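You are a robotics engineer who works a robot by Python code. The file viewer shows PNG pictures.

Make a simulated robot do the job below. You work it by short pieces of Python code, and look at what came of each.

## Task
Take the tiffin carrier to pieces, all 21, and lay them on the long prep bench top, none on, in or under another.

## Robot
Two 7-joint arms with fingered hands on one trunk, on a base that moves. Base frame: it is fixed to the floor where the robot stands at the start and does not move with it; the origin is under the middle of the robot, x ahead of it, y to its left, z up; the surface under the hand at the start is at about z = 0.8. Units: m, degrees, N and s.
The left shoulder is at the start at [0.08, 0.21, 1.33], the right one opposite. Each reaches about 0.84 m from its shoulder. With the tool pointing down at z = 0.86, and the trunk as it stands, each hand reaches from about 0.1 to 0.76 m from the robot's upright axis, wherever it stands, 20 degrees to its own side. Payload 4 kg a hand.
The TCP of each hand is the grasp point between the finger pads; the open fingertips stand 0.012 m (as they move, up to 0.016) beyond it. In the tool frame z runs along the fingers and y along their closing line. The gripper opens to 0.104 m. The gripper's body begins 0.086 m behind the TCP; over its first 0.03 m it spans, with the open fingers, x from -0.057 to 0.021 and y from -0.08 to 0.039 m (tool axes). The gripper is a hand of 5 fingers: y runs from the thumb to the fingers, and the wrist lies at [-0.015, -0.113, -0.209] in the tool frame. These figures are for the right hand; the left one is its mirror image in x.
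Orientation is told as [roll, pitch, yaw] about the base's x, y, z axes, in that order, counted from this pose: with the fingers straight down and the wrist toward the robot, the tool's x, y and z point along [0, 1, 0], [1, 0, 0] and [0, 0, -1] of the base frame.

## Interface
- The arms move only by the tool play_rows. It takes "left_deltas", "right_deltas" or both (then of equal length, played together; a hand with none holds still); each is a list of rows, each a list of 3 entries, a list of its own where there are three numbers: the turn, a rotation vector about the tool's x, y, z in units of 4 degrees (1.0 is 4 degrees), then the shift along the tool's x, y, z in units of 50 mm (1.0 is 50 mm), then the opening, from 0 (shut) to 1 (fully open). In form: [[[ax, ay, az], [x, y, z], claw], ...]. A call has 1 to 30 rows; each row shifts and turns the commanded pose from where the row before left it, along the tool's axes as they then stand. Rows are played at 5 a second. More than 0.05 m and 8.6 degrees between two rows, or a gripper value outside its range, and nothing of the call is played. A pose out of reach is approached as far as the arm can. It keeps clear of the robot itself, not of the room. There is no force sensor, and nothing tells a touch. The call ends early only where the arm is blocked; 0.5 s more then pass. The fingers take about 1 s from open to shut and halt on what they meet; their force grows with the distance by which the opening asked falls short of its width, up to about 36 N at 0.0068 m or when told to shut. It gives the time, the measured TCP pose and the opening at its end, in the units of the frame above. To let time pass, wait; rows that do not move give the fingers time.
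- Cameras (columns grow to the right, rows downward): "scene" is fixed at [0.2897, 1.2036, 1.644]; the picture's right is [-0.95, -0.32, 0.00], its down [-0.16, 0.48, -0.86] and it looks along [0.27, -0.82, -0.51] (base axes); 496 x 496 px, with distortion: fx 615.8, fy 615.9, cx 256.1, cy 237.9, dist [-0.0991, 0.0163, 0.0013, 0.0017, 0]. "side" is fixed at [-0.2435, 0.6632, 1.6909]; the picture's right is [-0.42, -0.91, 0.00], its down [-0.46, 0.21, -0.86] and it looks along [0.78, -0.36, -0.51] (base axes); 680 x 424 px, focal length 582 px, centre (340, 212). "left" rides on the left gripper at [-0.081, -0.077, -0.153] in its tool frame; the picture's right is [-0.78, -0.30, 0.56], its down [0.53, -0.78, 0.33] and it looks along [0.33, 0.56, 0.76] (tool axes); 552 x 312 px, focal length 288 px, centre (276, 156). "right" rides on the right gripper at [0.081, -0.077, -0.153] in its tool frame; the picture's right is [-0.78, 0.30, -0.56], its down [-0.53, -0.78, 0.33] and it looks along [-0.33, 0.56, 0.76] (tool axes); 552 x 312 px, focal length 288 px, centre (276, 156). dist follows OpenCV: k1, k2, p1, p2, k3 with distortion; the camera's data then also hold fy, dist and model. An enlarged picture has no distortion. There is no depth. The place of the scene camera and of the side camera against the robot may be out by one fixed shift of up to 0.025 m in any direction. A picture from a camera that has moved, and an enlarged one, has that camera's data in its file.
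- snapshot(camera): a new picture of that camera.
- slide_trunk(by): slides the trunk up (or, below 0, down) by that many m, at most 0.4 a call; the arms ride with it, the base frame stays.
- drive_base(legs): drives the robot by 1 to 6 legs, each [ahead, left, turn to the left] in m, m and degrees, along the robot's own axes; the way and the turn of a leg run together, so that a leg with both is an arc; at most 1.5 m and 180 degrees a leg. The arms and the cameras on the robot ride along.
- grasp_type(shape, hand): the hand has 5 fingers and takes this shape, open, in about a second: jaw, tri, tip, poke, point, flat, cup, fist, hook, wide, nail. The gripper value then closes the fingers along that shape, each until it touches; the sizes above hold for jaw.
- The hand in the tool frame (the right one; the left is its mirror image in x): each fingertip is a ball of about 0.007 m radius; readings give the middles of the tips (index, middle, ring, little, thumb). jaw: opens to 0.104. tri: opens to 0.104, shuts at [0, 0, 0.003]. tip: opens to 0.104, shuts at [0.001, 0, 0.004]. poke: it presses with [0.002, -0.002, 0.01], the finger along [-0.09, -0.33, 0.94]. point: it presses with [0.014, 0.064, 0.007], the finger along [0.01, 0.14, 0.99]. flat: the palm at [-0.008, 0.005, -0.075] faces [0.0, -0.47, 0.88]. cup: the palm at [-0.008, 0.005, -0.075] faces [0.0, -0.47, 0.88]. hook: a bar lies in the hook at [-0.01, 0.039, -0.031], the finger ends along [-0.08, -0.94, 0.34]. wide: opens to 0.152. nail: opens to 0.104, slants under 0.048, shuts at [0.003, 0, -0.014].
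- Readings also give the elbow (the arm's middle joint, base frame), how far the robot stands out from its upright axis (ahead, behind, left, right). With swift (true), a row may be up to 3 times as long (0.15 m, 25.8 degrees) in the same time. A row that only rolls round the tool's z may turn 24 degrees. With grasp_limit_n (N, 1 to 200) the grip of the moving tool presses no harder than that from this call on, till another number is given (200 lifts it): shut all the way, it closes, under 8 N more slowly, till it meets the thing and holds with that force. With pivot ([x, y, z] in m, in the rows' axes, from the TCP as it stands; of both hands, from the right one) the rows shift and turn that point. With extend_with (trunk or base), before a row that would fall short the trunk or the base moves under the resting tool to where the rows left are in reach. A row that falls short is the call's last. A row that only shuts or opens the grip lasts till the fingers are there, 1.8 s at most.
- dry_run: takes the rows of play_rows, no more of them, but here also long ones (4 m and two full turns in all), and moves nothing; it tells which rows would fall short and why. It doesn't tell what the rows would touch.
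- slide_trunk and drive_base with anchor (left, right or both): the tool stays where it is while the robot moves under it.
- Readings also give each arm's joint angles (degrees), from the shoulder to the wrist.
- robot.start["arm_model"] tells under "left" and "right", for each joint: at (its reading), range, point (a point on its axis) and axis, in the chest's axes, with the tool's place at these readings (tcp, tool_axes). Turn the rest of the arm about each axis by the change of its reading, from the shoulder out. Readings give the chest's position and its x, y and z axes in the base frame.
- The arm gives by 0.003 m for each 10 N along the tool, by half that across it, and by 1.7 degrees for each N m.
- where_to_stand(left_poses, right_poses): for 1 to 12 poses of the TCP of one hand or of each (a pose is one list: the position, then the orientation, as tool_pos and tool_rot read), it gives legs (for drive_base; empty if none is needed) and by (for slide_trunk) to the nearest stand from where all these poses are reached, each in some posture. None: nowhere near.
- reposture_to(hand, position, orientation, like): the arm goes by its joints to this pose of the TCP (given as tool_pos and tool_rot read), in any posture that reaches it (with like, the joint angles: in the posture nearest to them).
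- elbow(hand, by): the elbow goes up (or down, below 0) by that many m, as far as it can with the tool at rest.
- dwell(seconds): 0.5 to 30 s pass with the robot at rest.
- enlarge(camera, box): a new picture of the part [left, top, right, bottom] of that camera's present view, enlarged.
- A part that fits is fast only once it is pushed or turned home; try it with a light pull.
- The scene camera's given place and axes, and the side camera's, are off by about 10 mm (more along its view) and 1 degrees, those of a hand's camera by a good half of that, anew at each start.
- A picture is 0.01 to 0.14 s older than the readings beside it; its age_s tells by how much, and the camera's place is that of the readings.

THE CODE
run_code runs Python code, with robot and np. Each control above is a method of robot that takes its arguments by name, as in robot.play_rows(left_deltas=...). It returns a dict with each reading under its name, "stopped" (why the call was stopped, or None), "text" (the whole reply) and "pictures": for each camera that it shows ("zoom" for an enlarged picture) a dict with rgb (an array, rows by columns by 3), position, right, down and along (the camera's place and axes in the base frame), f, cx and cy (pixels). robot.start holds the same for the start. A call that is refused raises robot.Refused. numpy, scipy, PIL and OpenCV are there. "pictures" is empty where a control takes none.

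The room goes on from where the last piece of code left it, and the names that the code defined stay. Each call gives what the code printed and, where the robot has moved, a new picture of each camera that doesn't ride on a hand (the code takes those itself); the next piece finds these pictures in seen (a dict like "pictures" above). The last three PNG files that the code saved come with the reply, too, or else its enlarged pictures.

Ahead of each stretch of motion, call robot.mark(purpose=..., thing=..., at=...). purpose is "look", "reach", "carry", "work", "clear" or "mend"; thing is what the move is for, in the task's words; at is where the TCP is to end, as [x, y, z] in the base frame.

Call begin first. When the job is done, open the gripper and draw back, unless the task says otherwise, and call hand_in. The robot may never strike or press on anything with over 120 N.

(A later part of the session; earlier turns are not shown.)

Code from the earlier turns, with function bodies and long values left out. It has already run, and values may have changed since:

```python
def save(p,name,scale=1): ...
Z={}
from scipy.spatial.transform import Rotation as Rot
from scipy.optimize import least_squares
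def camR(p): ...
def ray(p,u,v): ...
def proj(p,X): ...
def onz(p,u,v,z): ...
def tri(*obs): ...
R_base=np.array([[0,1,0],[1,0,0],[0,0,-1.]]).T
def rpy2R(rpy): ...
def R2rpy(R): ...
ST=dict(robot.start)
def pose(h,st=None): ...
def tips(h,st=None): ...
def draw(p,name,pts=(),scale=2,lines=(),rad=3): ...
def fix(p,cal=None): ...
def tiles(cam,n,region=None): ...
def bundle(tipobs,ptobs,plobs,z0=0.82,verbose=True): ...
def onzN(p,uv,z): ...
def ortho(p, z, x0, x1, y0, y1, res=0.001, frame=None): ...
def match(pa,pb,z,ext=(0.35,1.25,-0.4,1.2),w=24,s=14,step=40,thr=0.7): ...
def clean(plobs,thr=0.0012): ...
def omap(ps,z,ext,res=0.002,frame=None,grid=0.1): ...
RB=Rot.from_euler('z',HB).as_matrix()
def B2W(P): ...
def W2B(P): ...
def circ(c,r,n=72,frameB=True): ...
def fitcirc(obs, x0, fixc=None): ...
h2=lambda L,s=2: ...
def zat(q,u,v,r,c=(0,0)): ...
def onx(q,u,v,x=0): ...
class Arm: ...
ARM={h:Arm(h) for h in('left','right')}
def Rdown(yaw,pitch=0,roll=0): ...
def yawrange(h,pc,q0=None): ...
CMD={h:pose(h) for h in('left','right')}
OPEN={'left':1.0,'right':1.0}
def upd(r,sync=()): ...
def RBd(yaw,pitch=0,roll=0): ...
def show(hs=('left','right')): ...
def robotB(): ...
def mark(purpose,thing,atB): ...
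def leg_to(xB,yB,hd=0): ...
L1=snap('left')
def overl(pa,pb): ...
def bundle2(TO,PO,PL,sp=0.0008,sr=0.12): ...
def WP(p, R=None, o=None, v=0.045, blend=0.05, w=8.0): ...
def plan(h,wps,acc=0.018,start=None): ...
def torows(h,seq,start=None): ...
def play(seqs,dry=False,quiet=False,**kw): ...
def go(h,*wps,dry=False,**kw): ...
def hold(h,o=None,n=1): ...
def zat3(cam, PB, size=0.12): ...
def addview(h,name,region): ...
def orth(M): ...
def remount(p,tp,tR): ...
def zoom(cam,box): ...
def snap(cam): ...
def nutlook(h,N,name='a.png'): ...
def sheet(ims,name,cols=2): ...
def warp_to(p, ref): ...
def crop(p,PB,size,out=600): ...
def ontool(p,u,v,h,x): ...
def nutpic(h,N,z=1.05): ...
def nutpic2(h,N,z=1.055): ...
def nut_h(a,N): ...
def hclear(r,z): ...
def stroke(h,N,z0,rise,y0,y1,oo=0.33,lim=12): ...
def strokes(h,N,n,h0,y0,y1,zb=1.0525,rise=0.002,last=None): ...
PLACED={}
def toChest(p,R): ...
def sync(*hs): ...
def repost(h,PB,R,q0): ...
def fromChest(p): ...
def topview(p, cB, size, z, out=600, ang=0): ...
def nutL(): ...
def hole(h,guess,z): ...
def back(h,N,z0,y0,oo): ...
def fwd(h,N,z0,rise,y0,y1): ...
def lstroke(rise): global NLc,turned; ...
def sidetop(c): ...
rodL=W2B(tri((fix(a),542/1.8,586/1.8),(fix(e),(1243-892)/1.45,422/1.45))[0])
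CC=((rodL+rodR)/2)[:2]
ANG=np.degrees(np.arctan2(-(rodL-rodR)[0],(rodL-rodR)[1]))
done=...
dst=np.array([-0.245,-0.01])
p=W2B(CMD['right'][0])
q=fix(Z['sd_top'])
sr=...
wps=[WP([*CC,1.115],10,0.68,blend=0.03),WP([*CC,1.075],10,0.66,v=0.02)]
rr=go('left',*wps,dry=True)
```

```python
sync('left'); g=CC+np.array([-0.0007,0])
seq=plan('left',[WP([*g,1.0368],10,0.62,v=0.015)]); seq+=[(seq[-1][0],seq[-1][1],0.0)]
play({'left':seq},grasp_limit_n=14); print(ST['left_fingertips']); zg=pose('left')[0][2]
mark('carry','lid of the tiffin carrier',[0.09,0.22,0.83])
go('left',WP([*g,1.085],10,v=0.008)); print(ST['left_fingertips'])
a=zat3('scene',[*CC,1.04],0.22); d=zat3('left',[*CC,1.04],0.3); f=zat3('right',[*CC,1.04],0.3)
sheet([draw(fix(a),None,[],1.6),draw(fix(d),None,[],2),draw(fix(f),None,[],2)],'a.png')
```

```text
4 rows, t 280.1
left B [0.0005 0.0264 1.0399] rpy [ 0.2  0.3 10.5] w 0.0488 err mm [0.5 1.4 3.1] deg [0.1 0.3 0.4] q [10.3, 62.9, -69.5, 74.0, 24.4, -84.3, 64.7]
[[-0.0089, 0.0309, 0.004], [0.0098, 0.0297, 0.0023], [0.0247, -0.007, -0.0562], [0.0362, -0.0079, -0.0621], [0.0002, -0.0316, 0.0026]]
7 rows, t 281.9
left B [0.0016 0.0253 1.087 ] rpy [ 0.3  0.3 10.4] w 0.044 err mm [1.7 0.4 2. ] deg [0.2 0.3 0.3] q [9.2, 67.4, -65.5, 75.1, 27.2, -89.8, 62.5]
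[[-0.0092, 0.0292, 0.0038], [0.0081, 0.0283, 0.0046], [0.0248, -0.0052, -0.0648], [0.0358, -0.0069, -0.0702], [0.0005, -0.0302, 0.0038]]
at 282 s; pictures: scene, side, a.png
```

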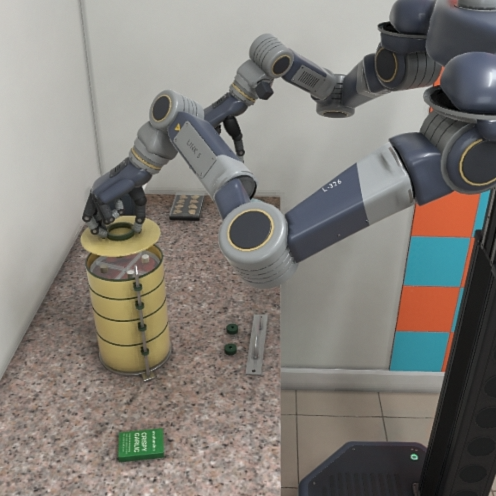

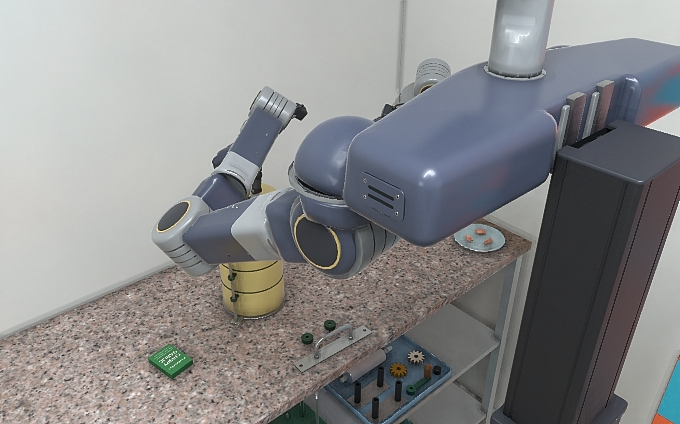

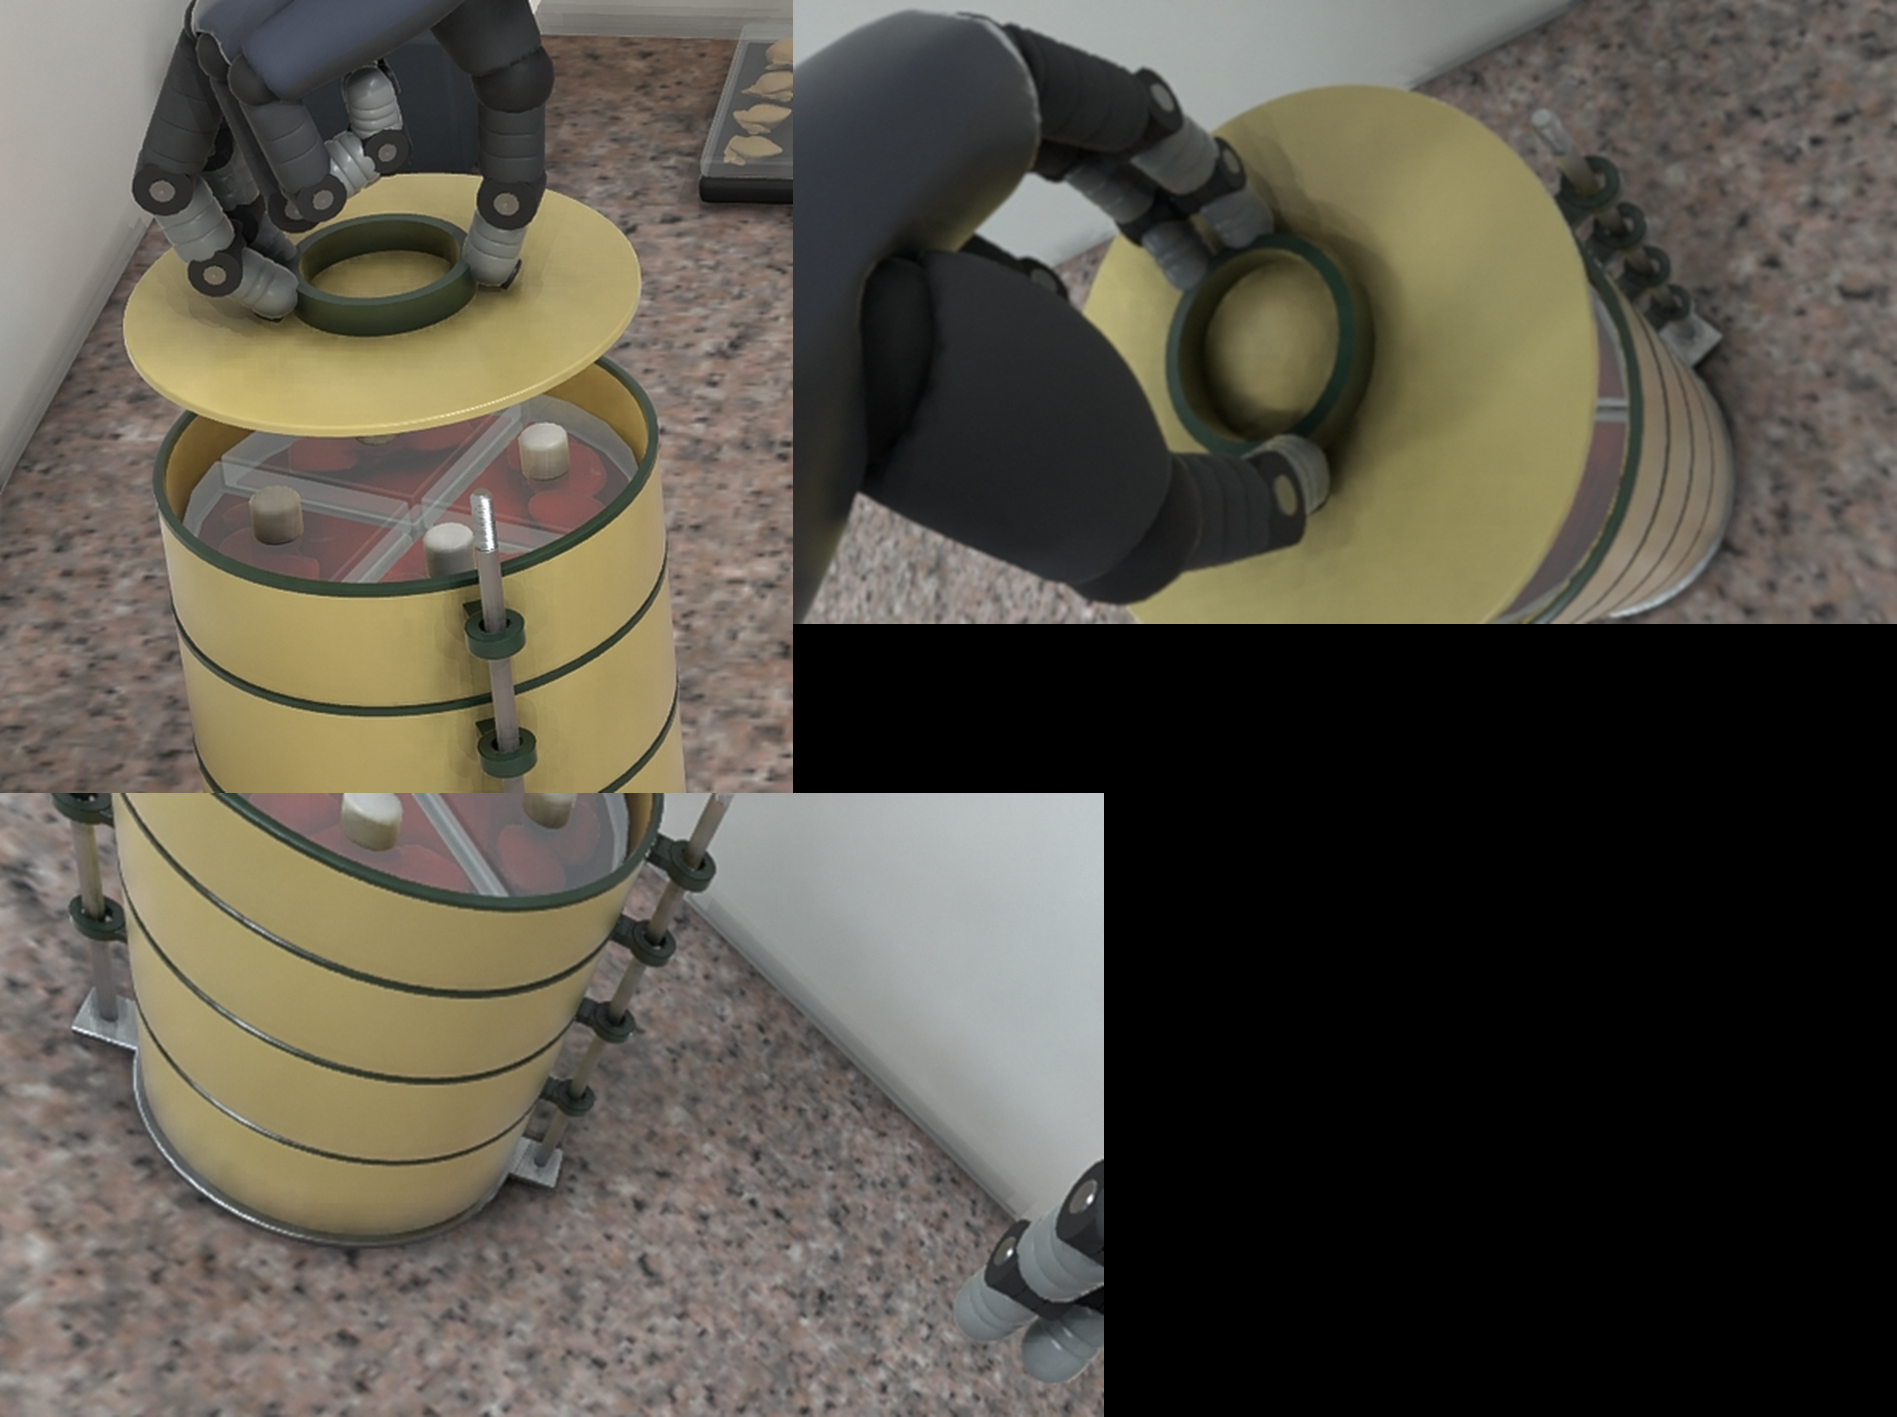

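```python
dst=np.array([0.085,0.225])
# lid edge was at z 1.021 with the TCP at 1.040
wps=[WP([*g,1.10],10,v=0.02,blend=0.01),WP([0.04,0.20,1.095],0,v=0.035,blend=0.05),WP([*dst,0.90],0,v=0.035,blend=0.03),WP([*dst,0.836],0,v=0.02)]
rr=go('left',*wps,dry=True)
if 'every row' in rr['text']:
    go('left',*wps)
    a=zat3('scene',[*dst,0.82],0.2); e=zat3('side',[*dst,0.82],0.25); d=zat3('left',[*dst,0.82],0.25)
    sheet([draw(fix(a),None,[],1.6),draw(fix(d),None,[],2),draw(fix(e),None,[],1.5)],'a.png')
    a2=zat3('scene',[*CC,1.01],0.16); e2=zat3('side',[*CC,1.01],0.2)
    sheet([draw(fix(a2),None,[],1.8),draw(fix(e2),None,[],1.45)],'b.png')
```

```text
15 rows; every row is in reach
left fingertips at the last pose, as now bent (base frame): [[0.863, 0.611, 0.832], [0.856, 0.627, 0.832], [0.82, 0.633, 0.901], [0.815, 0.644, 0.906], [0.803, 0.602, 0.833]]
15 rows, t 285.5
left B [0.0852 0.2267 0.8346] rpy [0.  0.3 0.6] w 0.0436 err mm [ 0.2  1.7 -1.4] deg [-0.   0.3  0.5] q [19.2, 52.6, -63.9, 29.7, 38.9, -33.3, 16.9]
at 286 s; pictures: scene, side, a.png, b.png
```

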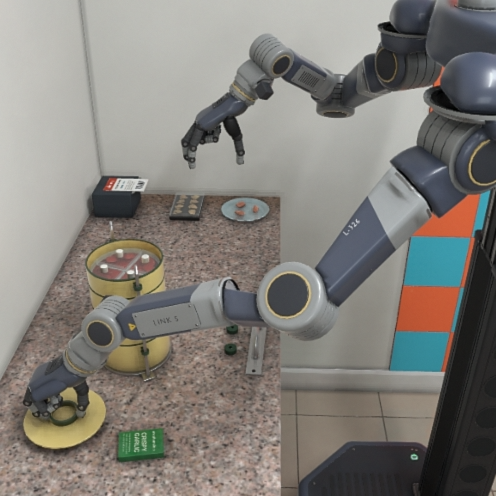

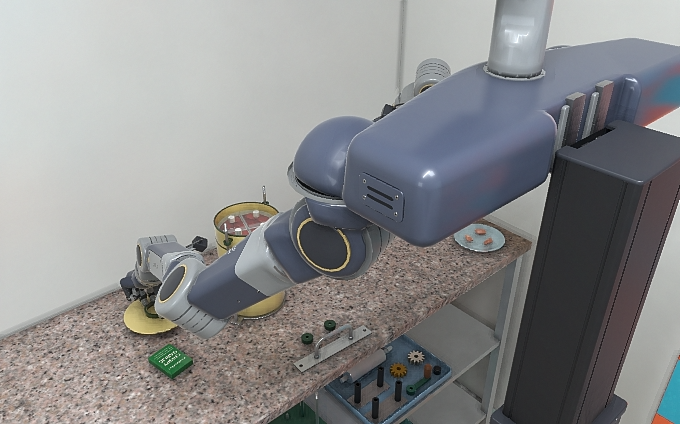

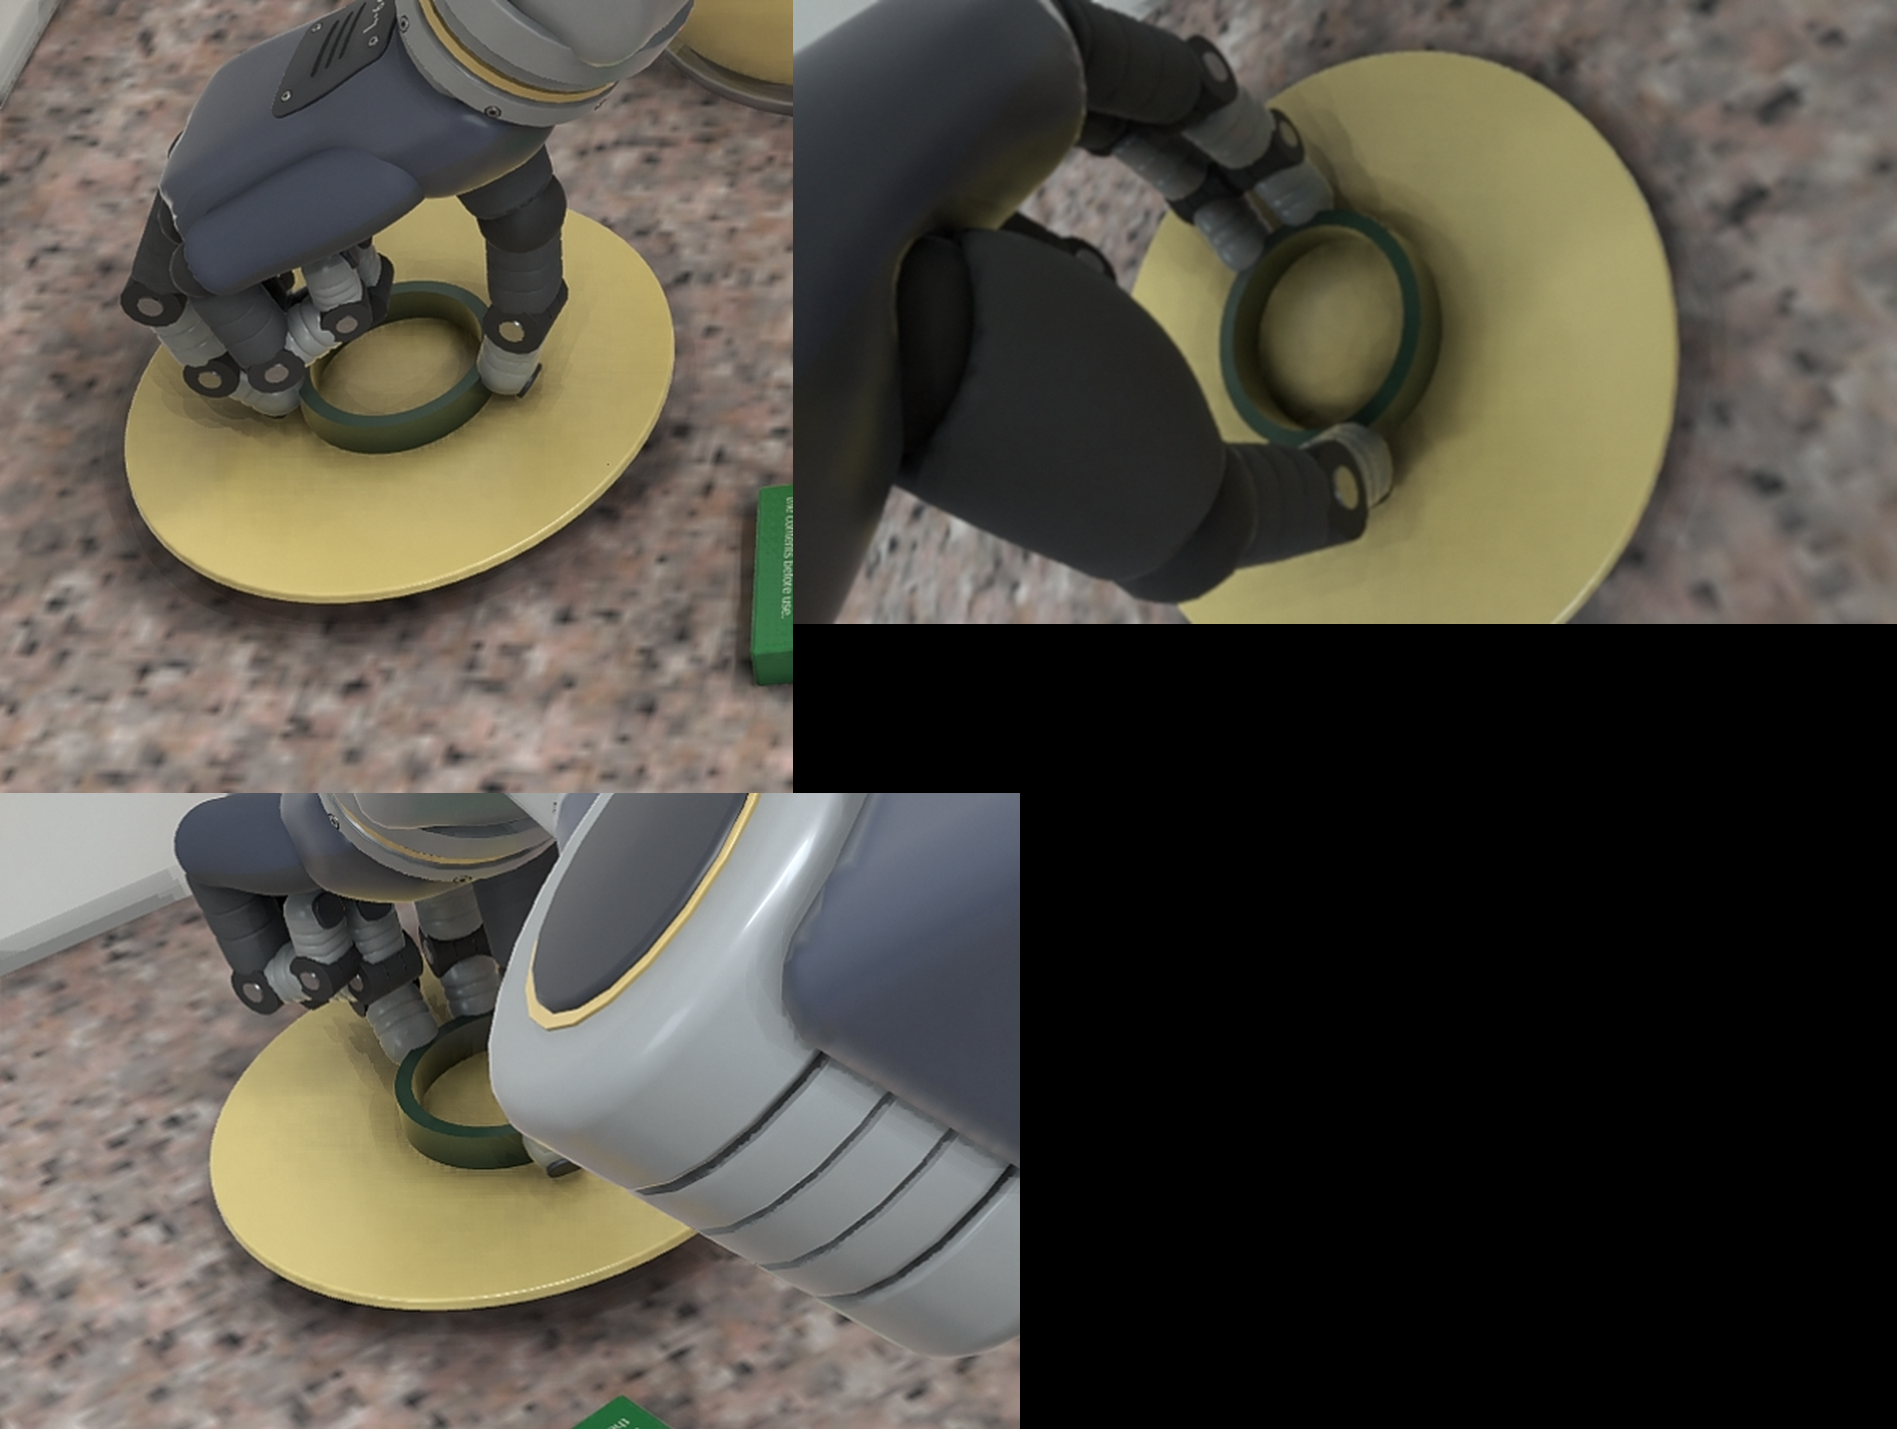

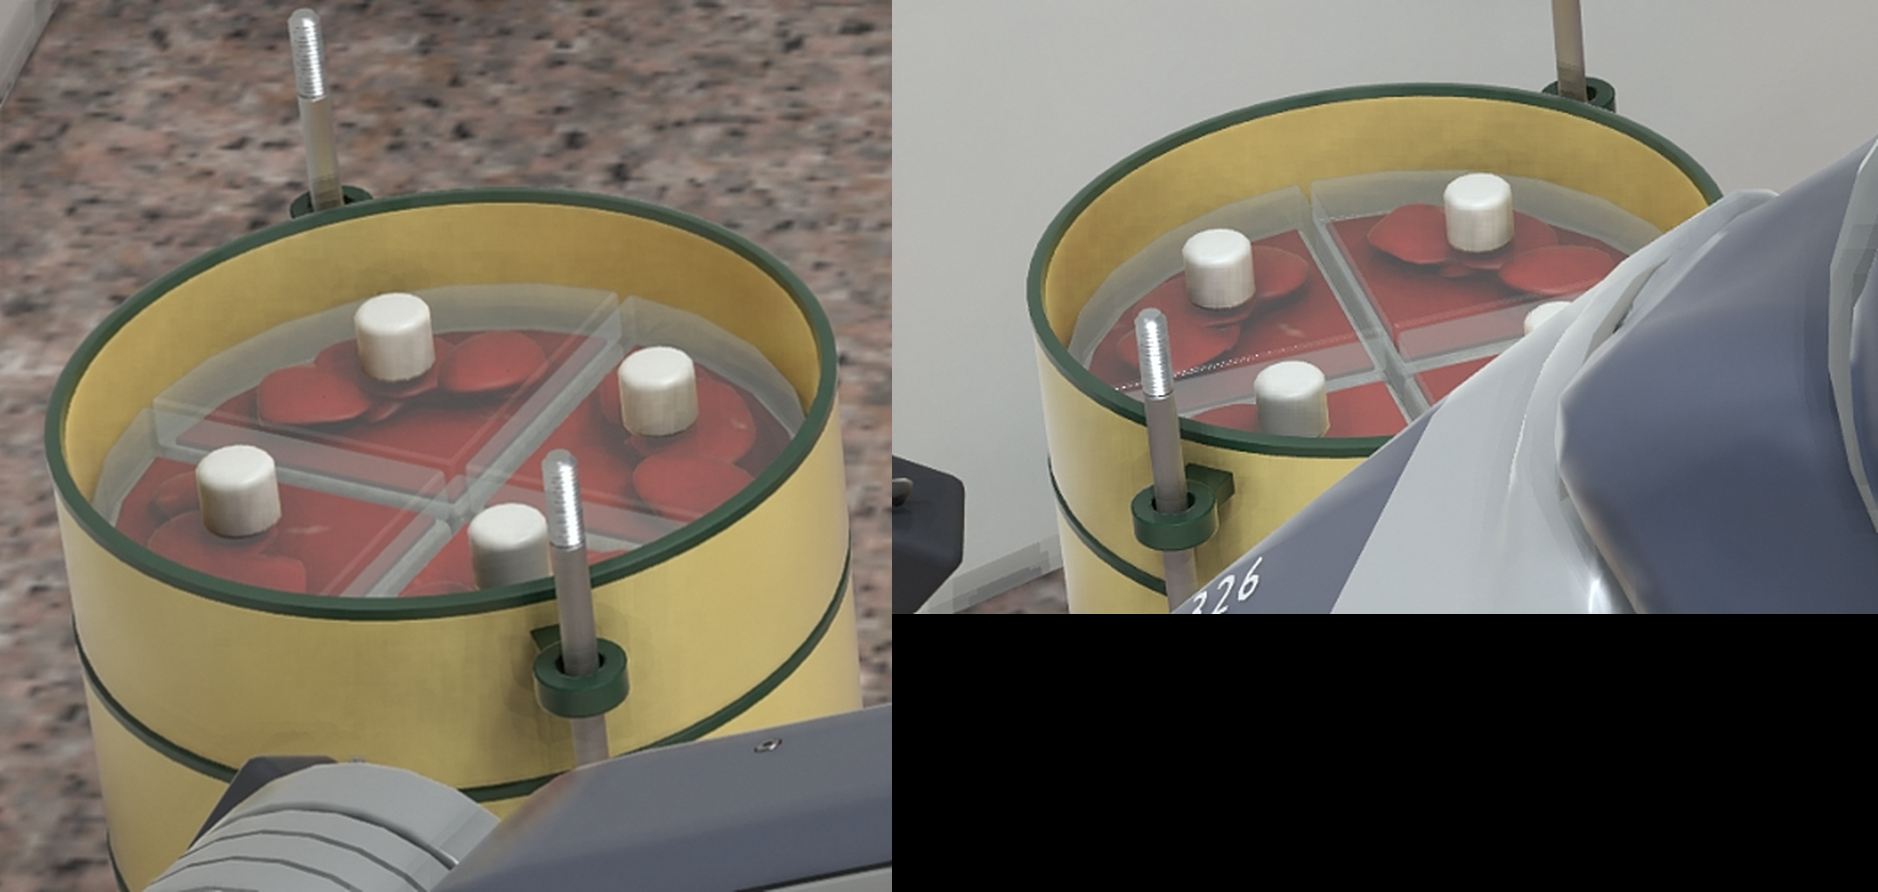

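```python
def fitplane(obs,x0,r):
    def res(x):
        n=np.array([x[3],x[4],1.]);n/=np.linalg.norm(n);out=[]
        for p,uvs in obs:
            q=fix(p)
            for uv in uvs:
                o,dd=ray(q,*uv);o=W2B(o);dd=dd@RB;P=o+dd*((x[:3]-o)@n)/(dd@n);out.append(np.linalg.norm(P-x[:3])-r)
        return np.array(out)*1000
    s=least_squares(res,np.r_[x0,0,0],x_scale=0.01);return s.x[:3],np.degrees(s.x[3:]),np.round(s.fun,1)
print('lid edge',fitplane([(a,h2([(125,440),(170,537),(330,602),(500,563),(640,440),(675,340),(630,243)],1.6)),(d,h2([(1420-793,51),(1560-793,102),(1660-793,250),(1677-793,360),(1610-793,590),(1300-793,85),(1140-793,270)],2)),(e,h2([(211,1160-793),(260,1255-793),(450,1309-793),(640,1258-793),(260,1053-793)],1.5))],[*dst,0.816],0.0685))
for pa,pe in [((393,310),(1478,190)),((235,463),(1217,246)),((509,522),(1290,378)),((656,364),None)]:
    if pe: print(W2B(tri((fix(a2),pa[0]/1.8,pa[1]/1.8),(fix(e2),(pe[0]-892)/1.45,pe[1]/1.45))[0]))
```

```text
lid edge (array([0.0835, 0.2249, 0.823 ]), array([-2.4661,  1.835 ]), array([ 2.8,  1.6,  2. ,  0.2, -1.1,  1.1,  1.6,  0.4,  1.2,  1.8,  2. ,  2.9, -1.6,  1.3,  1.7,  0.5,  0.1, -0.6,  0.6]))
[ 0.0181 -0.0103  1.0163]
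[0.0348 0.0425 1.0163]
[-0.0182  0.0593  1.0166]
at 286 s; pictures: none, as the robot has not moved
```

```python
c,t,rs=fitplane([(a,h2([(330,418),(380,425),(440,411),(480,375),(470,297),(420,281)],1.6)),(d,h2([(1340-793,210),(1400-793,245),(1421-793,310),(1395-793,400),(1250-793,420),(1220-793,335),(1240-793,275)],2)),(e,h2([(395,1090-793),(420,1125-793),(480,1137-793),(430,1035-793)],1.5))],[*dst,0.832],0.0258); print(c,t,rs)
sync('left'); p=W2B(CMD['left'][0])
dz=c[2]-0.0162-0.8035; print(dz)
go('left',WP([p[0],p[1],p[2]-dz],None,v=0.005))
a3=zat3('scene',[*dst,0.82],0.2)
sheet([draw(fix(a3),None,[],1.6)],'a.png')
```

```text
[0.0849 0.2244 0.8332] [ 0.9014 -0.8274] [-0.6 -0.7  0.5 -0.5 -1.1  0.5 -0.3 -0.7 -0.5  0.1 -0.8  0.3 -0.3 -0.2 -0.   0.1 -0.5]
0.013495019937424635
3 rows, t 287.2
left B [0.0848 0.2257 0.8225] rpy [0.  0.5 0.1] w 0.0436 err mm [-0.4 -1.   1.4] deg [-0.   0.2 -0.5] q [17.2, 52.5, -62.9, 25.8, 41.0, -30.8, 14.1]
at 287 s; pictures: scene, side, a.png
```

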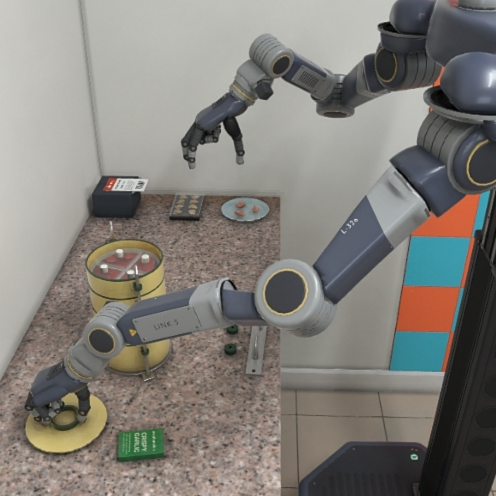

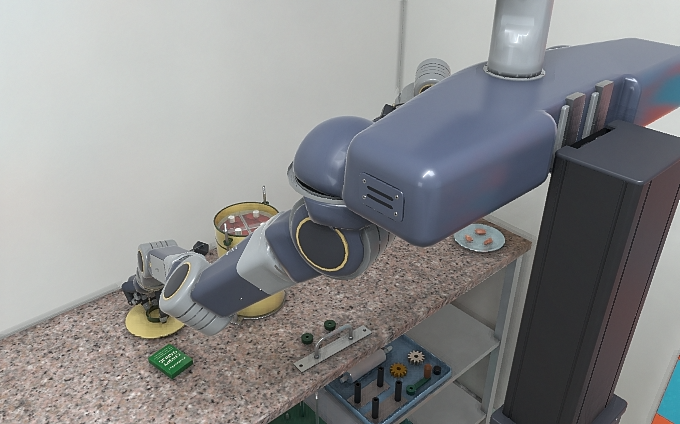

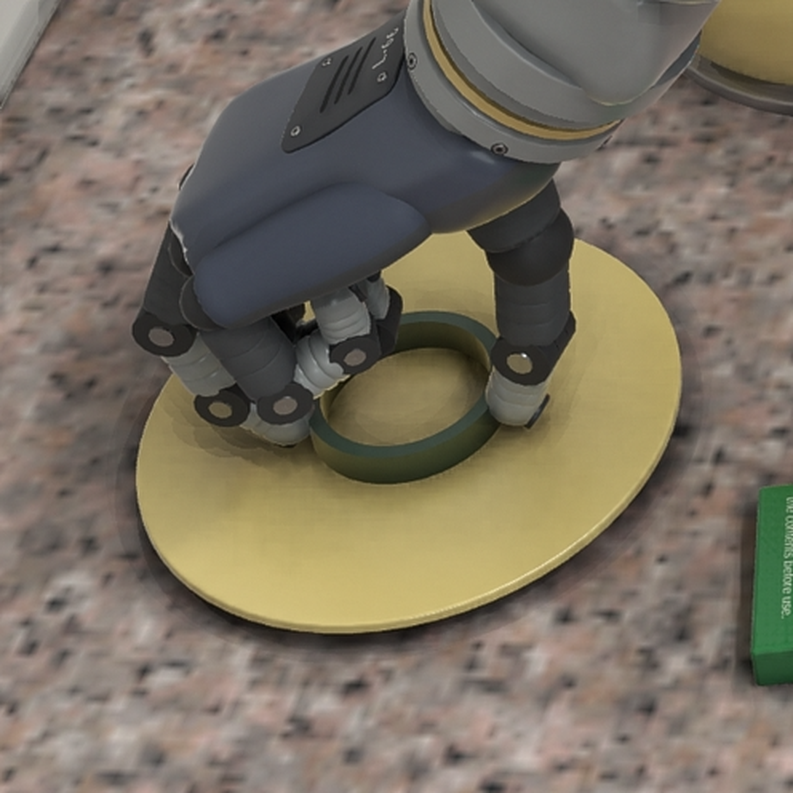

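```python
PLACED['lid']=dst.copy()
mark('clear','lid of the tiffin carrier',[-0.10,0.40,1.05])
p=W2B(CMD['left'][0])
seq=hold('left',0.64)+plan('left',[WP([p[0],p[1],0.89],0,0.66,v=0.03,blend=0.03),WP([-0.10,0.40,1.05],10,0.8)],start=(*CMD['left'],0.64))
play({'left':seq})
mark('reach','top tin of the tiffin carrier',[*CC,1.0])
upd(robot.grasp_type(shape='wide',hand='right'),('right',)); OPEN['right']=1.0; print(ST['right_fingertips'],ST['right_grip_width'])
tp=W2B(pose('right')[0])
a=zat3('scene',tp+[0,0,0.04],0.25); f=snap('right'); 
sheet([draw(fix(a),None,tips('right'),1.8),draw(fix(f),None,tips('right'),1.8)],'a.png')
L2=snap('left'); omap([L2],0.812,(-0.32,0.27,0.05,0.8),0.001,frame=1,grid=0.05).save('b.png')
```

```text
12 rows, t 290.9
left B [-0.0999  0.4015  1.0504] rpy [-0.   0.2  9.5] w 0.0833 err mm [0.1 1.5 0.4] deg [-0.   0.2 -0.5] q [76.2, 51.2, -67.1, 96.8, 42.1, -76.1, 13.3]
[[0.0061, 0.0812, -0.0145], [-0.0108, 0.0811, -0.011], [-0.0285, 0.0726, -0.0107], [-0.0474, 0.0708, -0.0308], [0.0003, -0.0835, -0.0152]] 0.1505
at 292 s; pictures: scene, side, a.png, b.png
```

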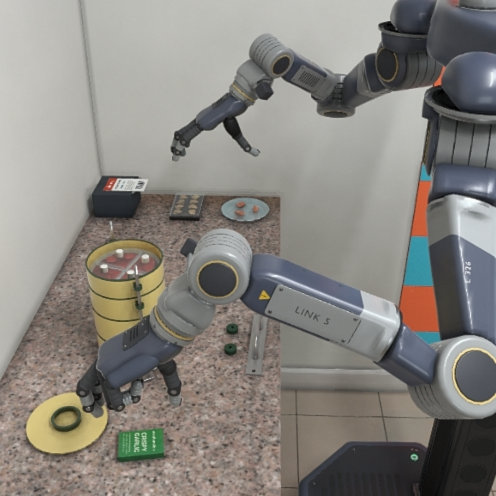

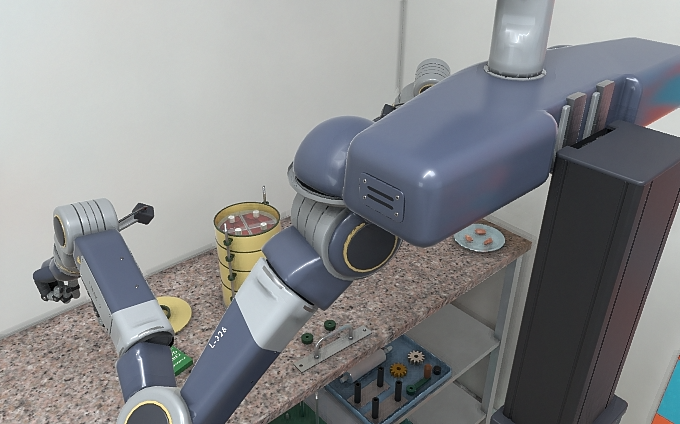

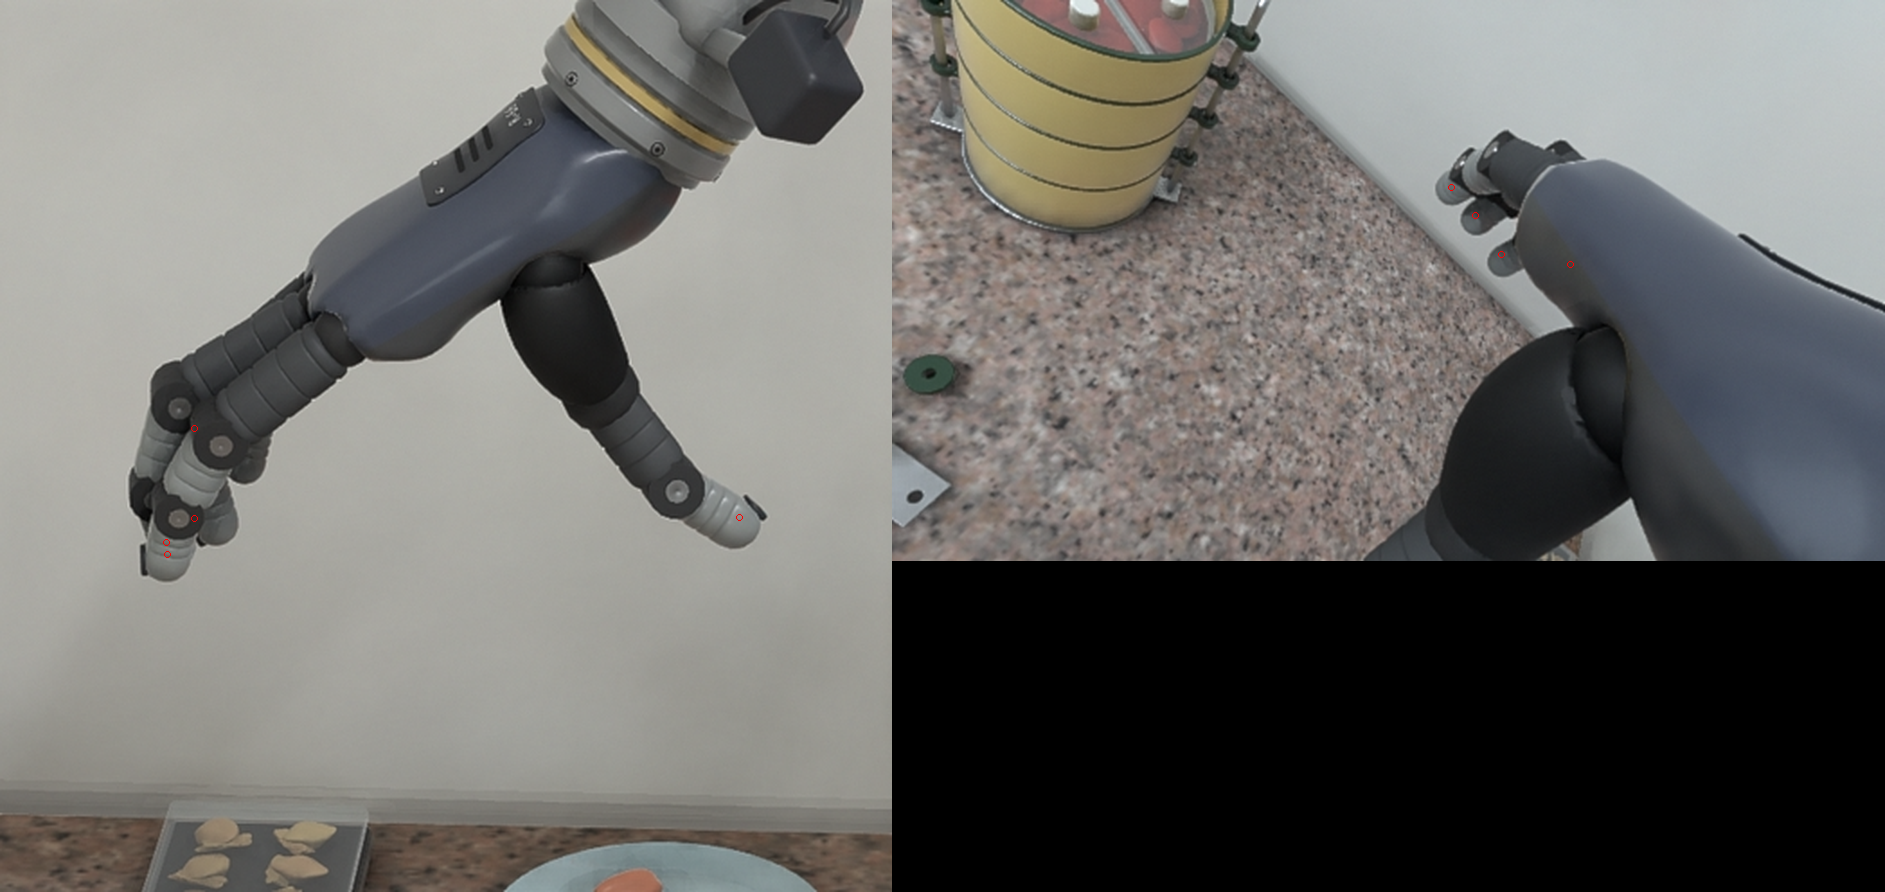

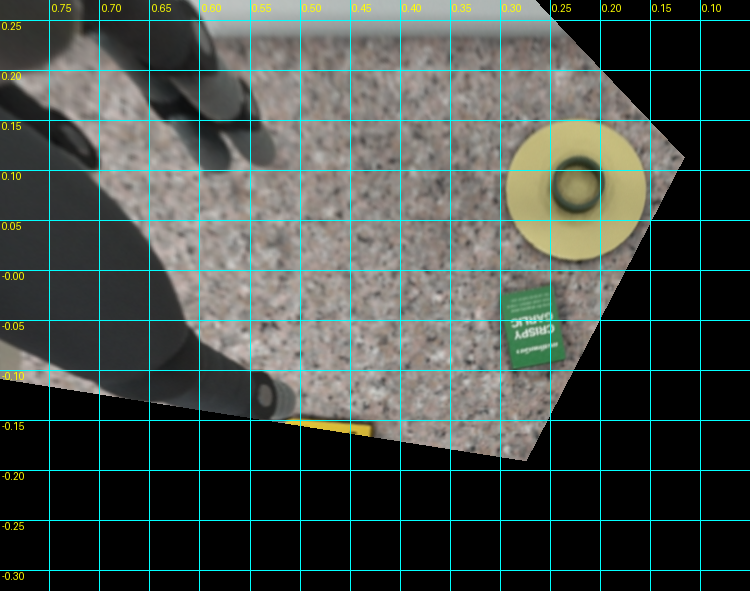

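```python
a=zat3('scene',[*CC,0.95],0.3); a2=zat3('scene',[*CC,1.01],0.16); e2=zat3('side',[*CC,1.01],0.2)
print('lug top circle',fitcirc([(a2,h2([(534,668),(560,690),(600,690),(626,665),(605,643)],1.8)),(e2,h2([(1132-892,505),(1150-892,522),(1190-892,522),(1216-892,500),(1195-892,484)],1.45))],[-0.039,0.099,1.014,0.0085]))
q=fix(a2); print('lug front top/bottom',zat(q,582/1.8,693/1.8,0.0088,rodL[:2]),zat(q,584/1.8,717/1.8,0.0088,rodL[:2]))
q=fix(Z['sc_bot']); 
for v0,v1,u in [(127,156,338),(361,390,369),(624,653,403)]: print(zat(q,u/2,v0/2,0.0088,(0,0.084))[2],zat(q,u/2,v1/2,0.0088,(0,0.084))[2])
print('soup',[W2B(onz(fix(L1),u/1.5,v/1.5,0.812))[:2] for u,v in [(484,322),(537,301),(552,341),(497,364)]])
LEAN=25
def lugposes(c,z,yaw,lean=LEAN,rr=0.084):
    ey=np.array([-np.sin(np.radians(yaw)),np.cos(np.radians(yaw))]); out={}
    for h,s in(('left',1),('right',-1)):
        R=RB@Rot.from_euler('z',yaw,degrees=True).as_matrix()@Rot.from_euler('x',-s*lean,degrees=True).as_matrix()@R_base
        out[h]=(np.r_[np.array(c)+s*rr*ey,z],R)
    return out
def reach(h,PB,R,dz=0,q0=None):
    p,Rc=toChest(B2W(PB),R); p=p-np.array([0,0,dz]); best=None
    for qq in ([q0] if q0 is not None else [])+[[20,50,-50,80,20,-80,30],[-20,50,-40,80,0,-80,60],[50,30,-60,100,20,-80,0]]:
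        q,e=ARM[h].ik(p,Rc,np.radians(qq),80,margin=np.radians(4))
        if best is None or e<best[1]: best=(q,e)
        if e<1e-3: break
    return best
print('wrist side check',lugposes([0,0],1,0)['left'][1].T@RB@np.array([0,1,0]))
for dz in (0,-0.1):
  for c,z,yaw in [(CC,1.075,28),(CC,1.13,28),(CC,0.863,28),((0.03,-0.19),0.84,0),((0.03,-0.19),0.84,-35),((-0.17,-0.2),0.84,-30),((-0.05,-0.35),0.84,-40),((-0.19,0.19),0.84,35),((-0.2,0.34),0.84,45),((-0.04,0.39),0.84,45)]:
    P=lugposes(c,z,yaw); print(dz,np.round(c,2),z,yaw,[(h,round(reach(h,*P[h],dz)[1],3),np.round(np.degrees(reach(h,*P[h],dz)[0])).astype(int).tolist()) for h in P])
```

```text
lug top circle (array([-0.0386,  0.099 ,  1.0143,  0.0077]), array([ 0.16, -0.25,  0.64,  0.08, -0.16,  0.22, -0.56, -0.23,  0.3 , -0.21]))
lug front top/bottom [-0.0407  0.1079  1.0151] [-0.0406  0.1079  1.01  ]
0.9754996249421503 0.9696470367025001
0.9267646088977834 0.9206438108773949
0.8692652570443364 0.8628116990333413
soup [array([-0.1448,  0.5103]), array([-0.155 ,  0.4302]), array([-0.2101,  0.4369]), array([-0.2044,  0.517 ])]
wrist side check [ 0.9063  0.     -0.4226]
0 [0.   0.02] 1.075 28 [('left', np.float64(0.0), [22, 35, -44, 101, 7, -85, 65]), ('right', np.float64(0.0), [14, 60, -38, 54, 61, -71, -4])]
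0 [0.   0.02] 1.13 28 [('left', np.float64(0.0), [19, 43, -41, 102, 11, -94, 66]), ('right', np.float64(0.0), [13, 65, -35, 55, 61, -77, 0])]
0 [0.   0.02] 0.863 28 [('left', np.float64(0.0), [26, 17, -50, 76, -7, -47, 67]), ('right', np.float64(0.0), [4, 54, -39, 18, 79, -47, -38])]
0 [ 0.03 -0.19] 0.84 0 [('left', np.float64(0.0), [-15, 49, -46, 24, 28, -24, 48]), ('right', np.float64(0.0), [34, 43, -42, 34, 70, -43, -25])]
0 [ 0.03 -0.19] 0.84 -35 [('left', np.float64(0.057), [-18, 59, -38, 6, 84, -29, -37]), ('right', np.float64(0.0), [42, 20, -46, 68, 8, -39, 47])]
0 [-0.17 -0.2 ] 0.84 -30 [('left', np.float64(0.0), [4, 31, -59, 59, 44, -36, 14]), ('right', np.float64(0.0), [65, -21, -23, 99, 28, -50, -19])]
0 [-0.05 -0.35] 0.84 -40 [('left', np.float64(0.072), [-34, 59, -41, 6, 80, -21, -22]), ('right', np.float64(0.0), [71, 14, -43, 73, 29, -43, 9])]
0 [-0.19  0.19] 0.84 35 [('left', np.float64(0.0), [57, -27, -16, 103, 27, -44, -15]), ('right', np.float64(0.0), [5, 31, -60, 60, 49, -38, 6])]
0 [-0.2   0.34] 0.84 45 [('left', np.float64(0.0), [78, -13, -15, 95, 34, -56, -24]), ('right', np.float64(0.0), [-38, 55, -44, 11, 81, -29, -21])]
0 [-0.04  0.39] 0.84 45 [('left', np.float64(0.0), [70, 18, -42, 68, 29, -41, 14]), ('right', np.float64(0.11), [-38, 59, -21, 6, 60, -19, -24])]
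-0.1 [0.   0.02] 1.075 28 [('left', np.float64(0.0), [17, 51, -38, 102, 15, -101, 66]), ('right', np.float64(0.0), [12, 70, -33, 55, 61, -81, 2])]
-0.1 [0.   0.02] 1.13 28 [('left', np.float64(0.0), [14, 60, -34, 100, 20, -108, 67]), ('right', np.float64(0.0), [11, 76, -31, 53, 62, -86, 5])]
-0.1 [0.   0.02] 0.863 28 [('left', np.float64(0.0), [26, 22, -49, 91, -1, -65, 64]), ('right', np.float64(0.0), [13, 53, -42, 42, 66, -58, -16])]
-0.1 [ 0.03 -0.19] 0.84 0 [('left', np.float64(0.0), [-7, 48, -45, 48, 22, -44, 52]), ('right', np.float64(0.0), [40, 43, -41, 55, 56, -57, -8])]
-0.1 [ 0.03 -0.19] 0.84 -35 [('left', np.float64(0.025), [-16, 67, -36, 6, 76, -41, -29]), ('right', np.float64(0.0), [43, 22, -44, 85, 9, -58, 47])]
-0.1 [-0.17 -0.2 ] 0.84 -30 [('left', np.float64(0.0), [6, 33, -55, 76, 38, -54, 22]), ('right', np.float64(0.0), [71, -20, -32, 117, 20, -67, -8])]
-0.1 [-0.05 -0.35] 0.84 -40 [('left', np.float64(0.037), [-33, 68, -39, 6, 72, -32, -15]), ('right', np.float64(0.0), [70, 17, -40, 90, 25, -61, 18])]
-0.1 [-0.19  0.19] 0.84 35 [('left', np.float64(0.0), [65, -28, -24, 122, 18, -62, -7]), ('right', np.float64(0.0), [7, 33, -55, 77, 42, -55, 16])]
-0.1 [-0.2   0.34] 0.84 45 [('left', np.float64(0.0), [86, -11, -23, 112, 28, -73, -12]), ('right', np.float64(0.0), [-26, 53, -49, 41, 57, -43, 10])]
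-0.1 [-0.04  0.39] 0.84 45 [('left', np.float64(0.0), [69, 21, -38, 85, 25, -59, 21]), ('right', np.float64(0.076), [-37, 67, -23, 6, 57, -29, -17])]
at 292 s; pictures: 374_zoom.png, 375_zoom.png, 376_zoom.png
```

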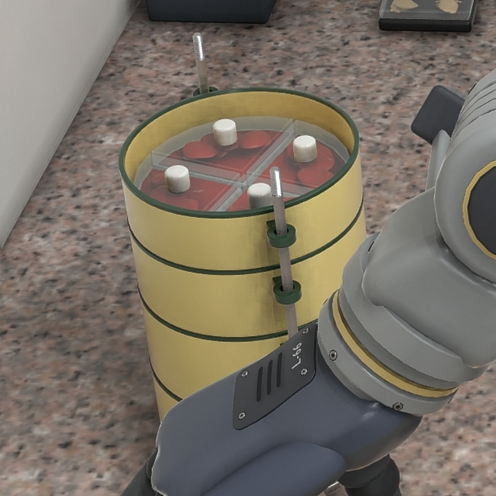

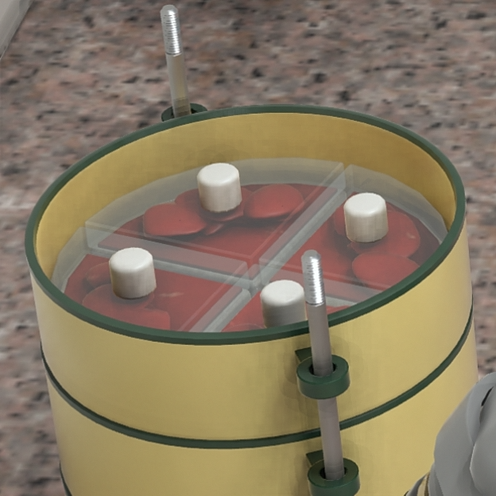

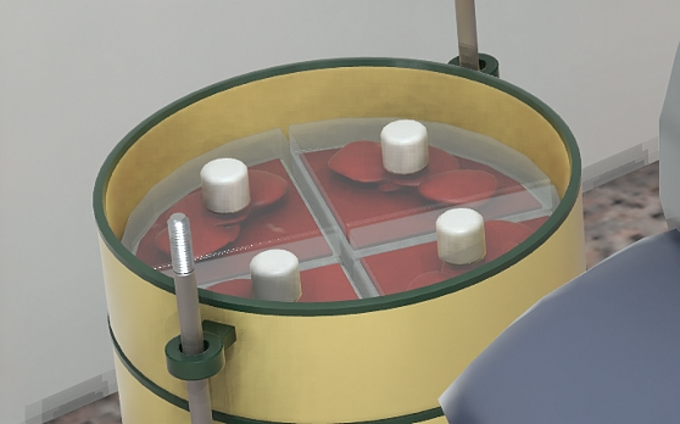

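```python
LUGZ=[1.0113,0.9715,0.9228,0.865]
def lugTCP(c,z,yaw,back=0.0,lean=LEAN):
    P=lugposes(c,z,yaw,lean); out={}
    for h,(p,R) in P.items():
        out[h]=(W2B(B2W(p)-R@np.array([0.001*(1 if h=='right' else -1),0,0.003+back])),R)
    return out
def Rz(a): return Rot.from_euler('z',a,degrees=True).as_matrix()
def carry2(c0,yaw0,wps,start=None,acc=0.012):
    # move the held tin (centre c0 in B at lug height) through waypoints; both hands ride rigidly with it
    start=start or {h:(*CMD[h],OPEN[h]) for h in('left','right')}
    S=plan('left',wps,acc=acc,start=(B2W(c0),RBd(yaw0),0.0)); out={}
    for h in start:
        p0,R0_,o=start[h]; out[h]=[]
        for p,R,_ in S:
            D=R@RBd(yaw0).T; out[h].append((p+D@(p0-B2W(c0)),D@R0_,o))
    return out
def approach2(c,z,yaw,via=True,o=0.36,back=0.04):
    H=lugTCP(c,z,yaw,back); H2=lugTCP(c,z,yaw,back+0.06); seqs={}
    for h in H:
        seqs[h]=plan(h,([WP(H2[h][0],H2[h][1],o,blend=0.04)] if via else [])+[WP(H[h][0],H[h][1],o,v=0.025)])
    N=max(len(s) for s in seqs.values())
    return {h:s+[s[-1]]*(N-len(s)) for h,s in seqs.items()}
def test2(z,dst,yawd,zd,wps=None):
    A_=approach2(CC,z,ANG); G=lugTCP(CC,z,ANG)
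    st={h:(B2W(G[h][0]),G[h][1],0.0) for h in G}
    C=carry2([*CC,z],ANG,wps,st)
    return play({h:A_[h]+[st[h]]+C[h] for h in G},dry=True)
L2p=np.array([-0.198,0.335]);L1p=np.array([-0.195,0.18]);R2p=np.array([-0.185,-0.2]);R1p=np.array([0.02,-0.2])
def tinpath(z,hb,dst,yawd,hover=0.015):
    zt=1.066+hb; zd=0.8+hb
    return [WP([*CC,zt],ANG,v=0.015,blend=0.004,w=5),WP([*(0.25*CC+0.75*dst),zt],0.25*ANG+0.75*yawd,v=0.032,blend=0.07,w=5),WP([*dst,zd+0.08],yawd,v=0.032,blend=0.04,w=5),WP([*dst,zd+hover],yawd,v=0.018)]
sync('left','right')
for dst,yd in ((L2p,45),(L2p,40),(R2p,-30),(L1p,35),(R1p,0)):
    print(dst,yd); test2(LUGZ[0],dst,yd,0.834,tinpath(LUGZ[0],0.034,dst,yd,0))
```

```text
[-0.198  0.335] 45
37 rows; every row is in reach
left fingertips at the last pose, as now bent (base frame): [[0.486, 0.71, 0.837], [0.471, 0.718, 0.83], [0.41, 0.688, 0.876], [0.398, 0.693, 0.878], [0.432, 0.629, 0.834]]
right fingertips at the last pose, as now bent (base frame): [[0.644, 0.664, 0.852], [0.656, 0.656, 0.842], [0.667, 0.641, 0.834], [0.687, 0.628, 0.844], [0.571, 0.516, 0.85]]
[-0.198  0.335] 40
37 rows; every row is in reach
left fingertips at the last pose, as now bent (base frame): [[0.493, 0.714, 0.837], [0.479, 0.723, 0.83], [0.416, 0.698, 0.876], [0.404, 0.704, 0.878], [0.432, 0.637, 0.834]]
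right fingertips at the last pose, as now bent (base frame): [[0.647, 0.654, 0.852], [0.658, 0.645, 0.842], [0.667, 0.629, 0.834], [0.686, 0.614, 0.844], [0.561, 0.513, 0.85]]
[-0.185 -0.2  ] -30
36 rows; every row is in reach
left fingertips at the last pose, as now bent (base frame): [[0.762, 0.187, 0.84], [0.766, 0.203, 0.832], [0.721, 0.254, 0.879], [0.722, 0.267, 0.88], [0.67, 0.218, 0.837]]
right fingertips at the last pose, as now bent (base frame): [[0.755, 0.021, 0.851], [0.751, 0.007, 0.841], [0.739, -0.007, 0.833], [0.731, -0.03, 0.843], [0.593, 0.053, 0.849]]
[-0.195  0.18 ] 35
34 rows; every row is in reach
left fingertips at the last pose, as now bent (base frame): [[0.548, 0.57, 0.838], [0.535, 0.58, 0.83], [0.47, 0.561, 0.877], [0.458, 0.567, 0.879], [0.481, 0.499, 0.835]]
right fingertips at the last pose, as now bent (base frame): [[0.695, 0.496, 0.851], [0.706, 0.486, 0.841], [0.714, 0.47, 0.834], [0.731, 0.453, 0.843], [0.597, 0.363, 0.85]]
[ 0.02 -0.2 ] 0
33 rows; every row is in reach
left fingertips at the last pose, as now bent (base frame): [[0.918, 0.27, 0.841], [0.913, 0.286, 0.833], [0.849, 0.308, 0.879], [0.843, 0.32, 0.881], [0.823, 0.25, 0.837]]
right fingertips at the last pose, as now bent (base frame): [[0.995, 0.123, 0.851], [0.998, 0.109, 0.841], [0.995, 0.091, 0.834], [1.0, 0.068, 0.843], [0.838, 0.07, 0.849]]
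at 292 s; pictures: scene, side
```

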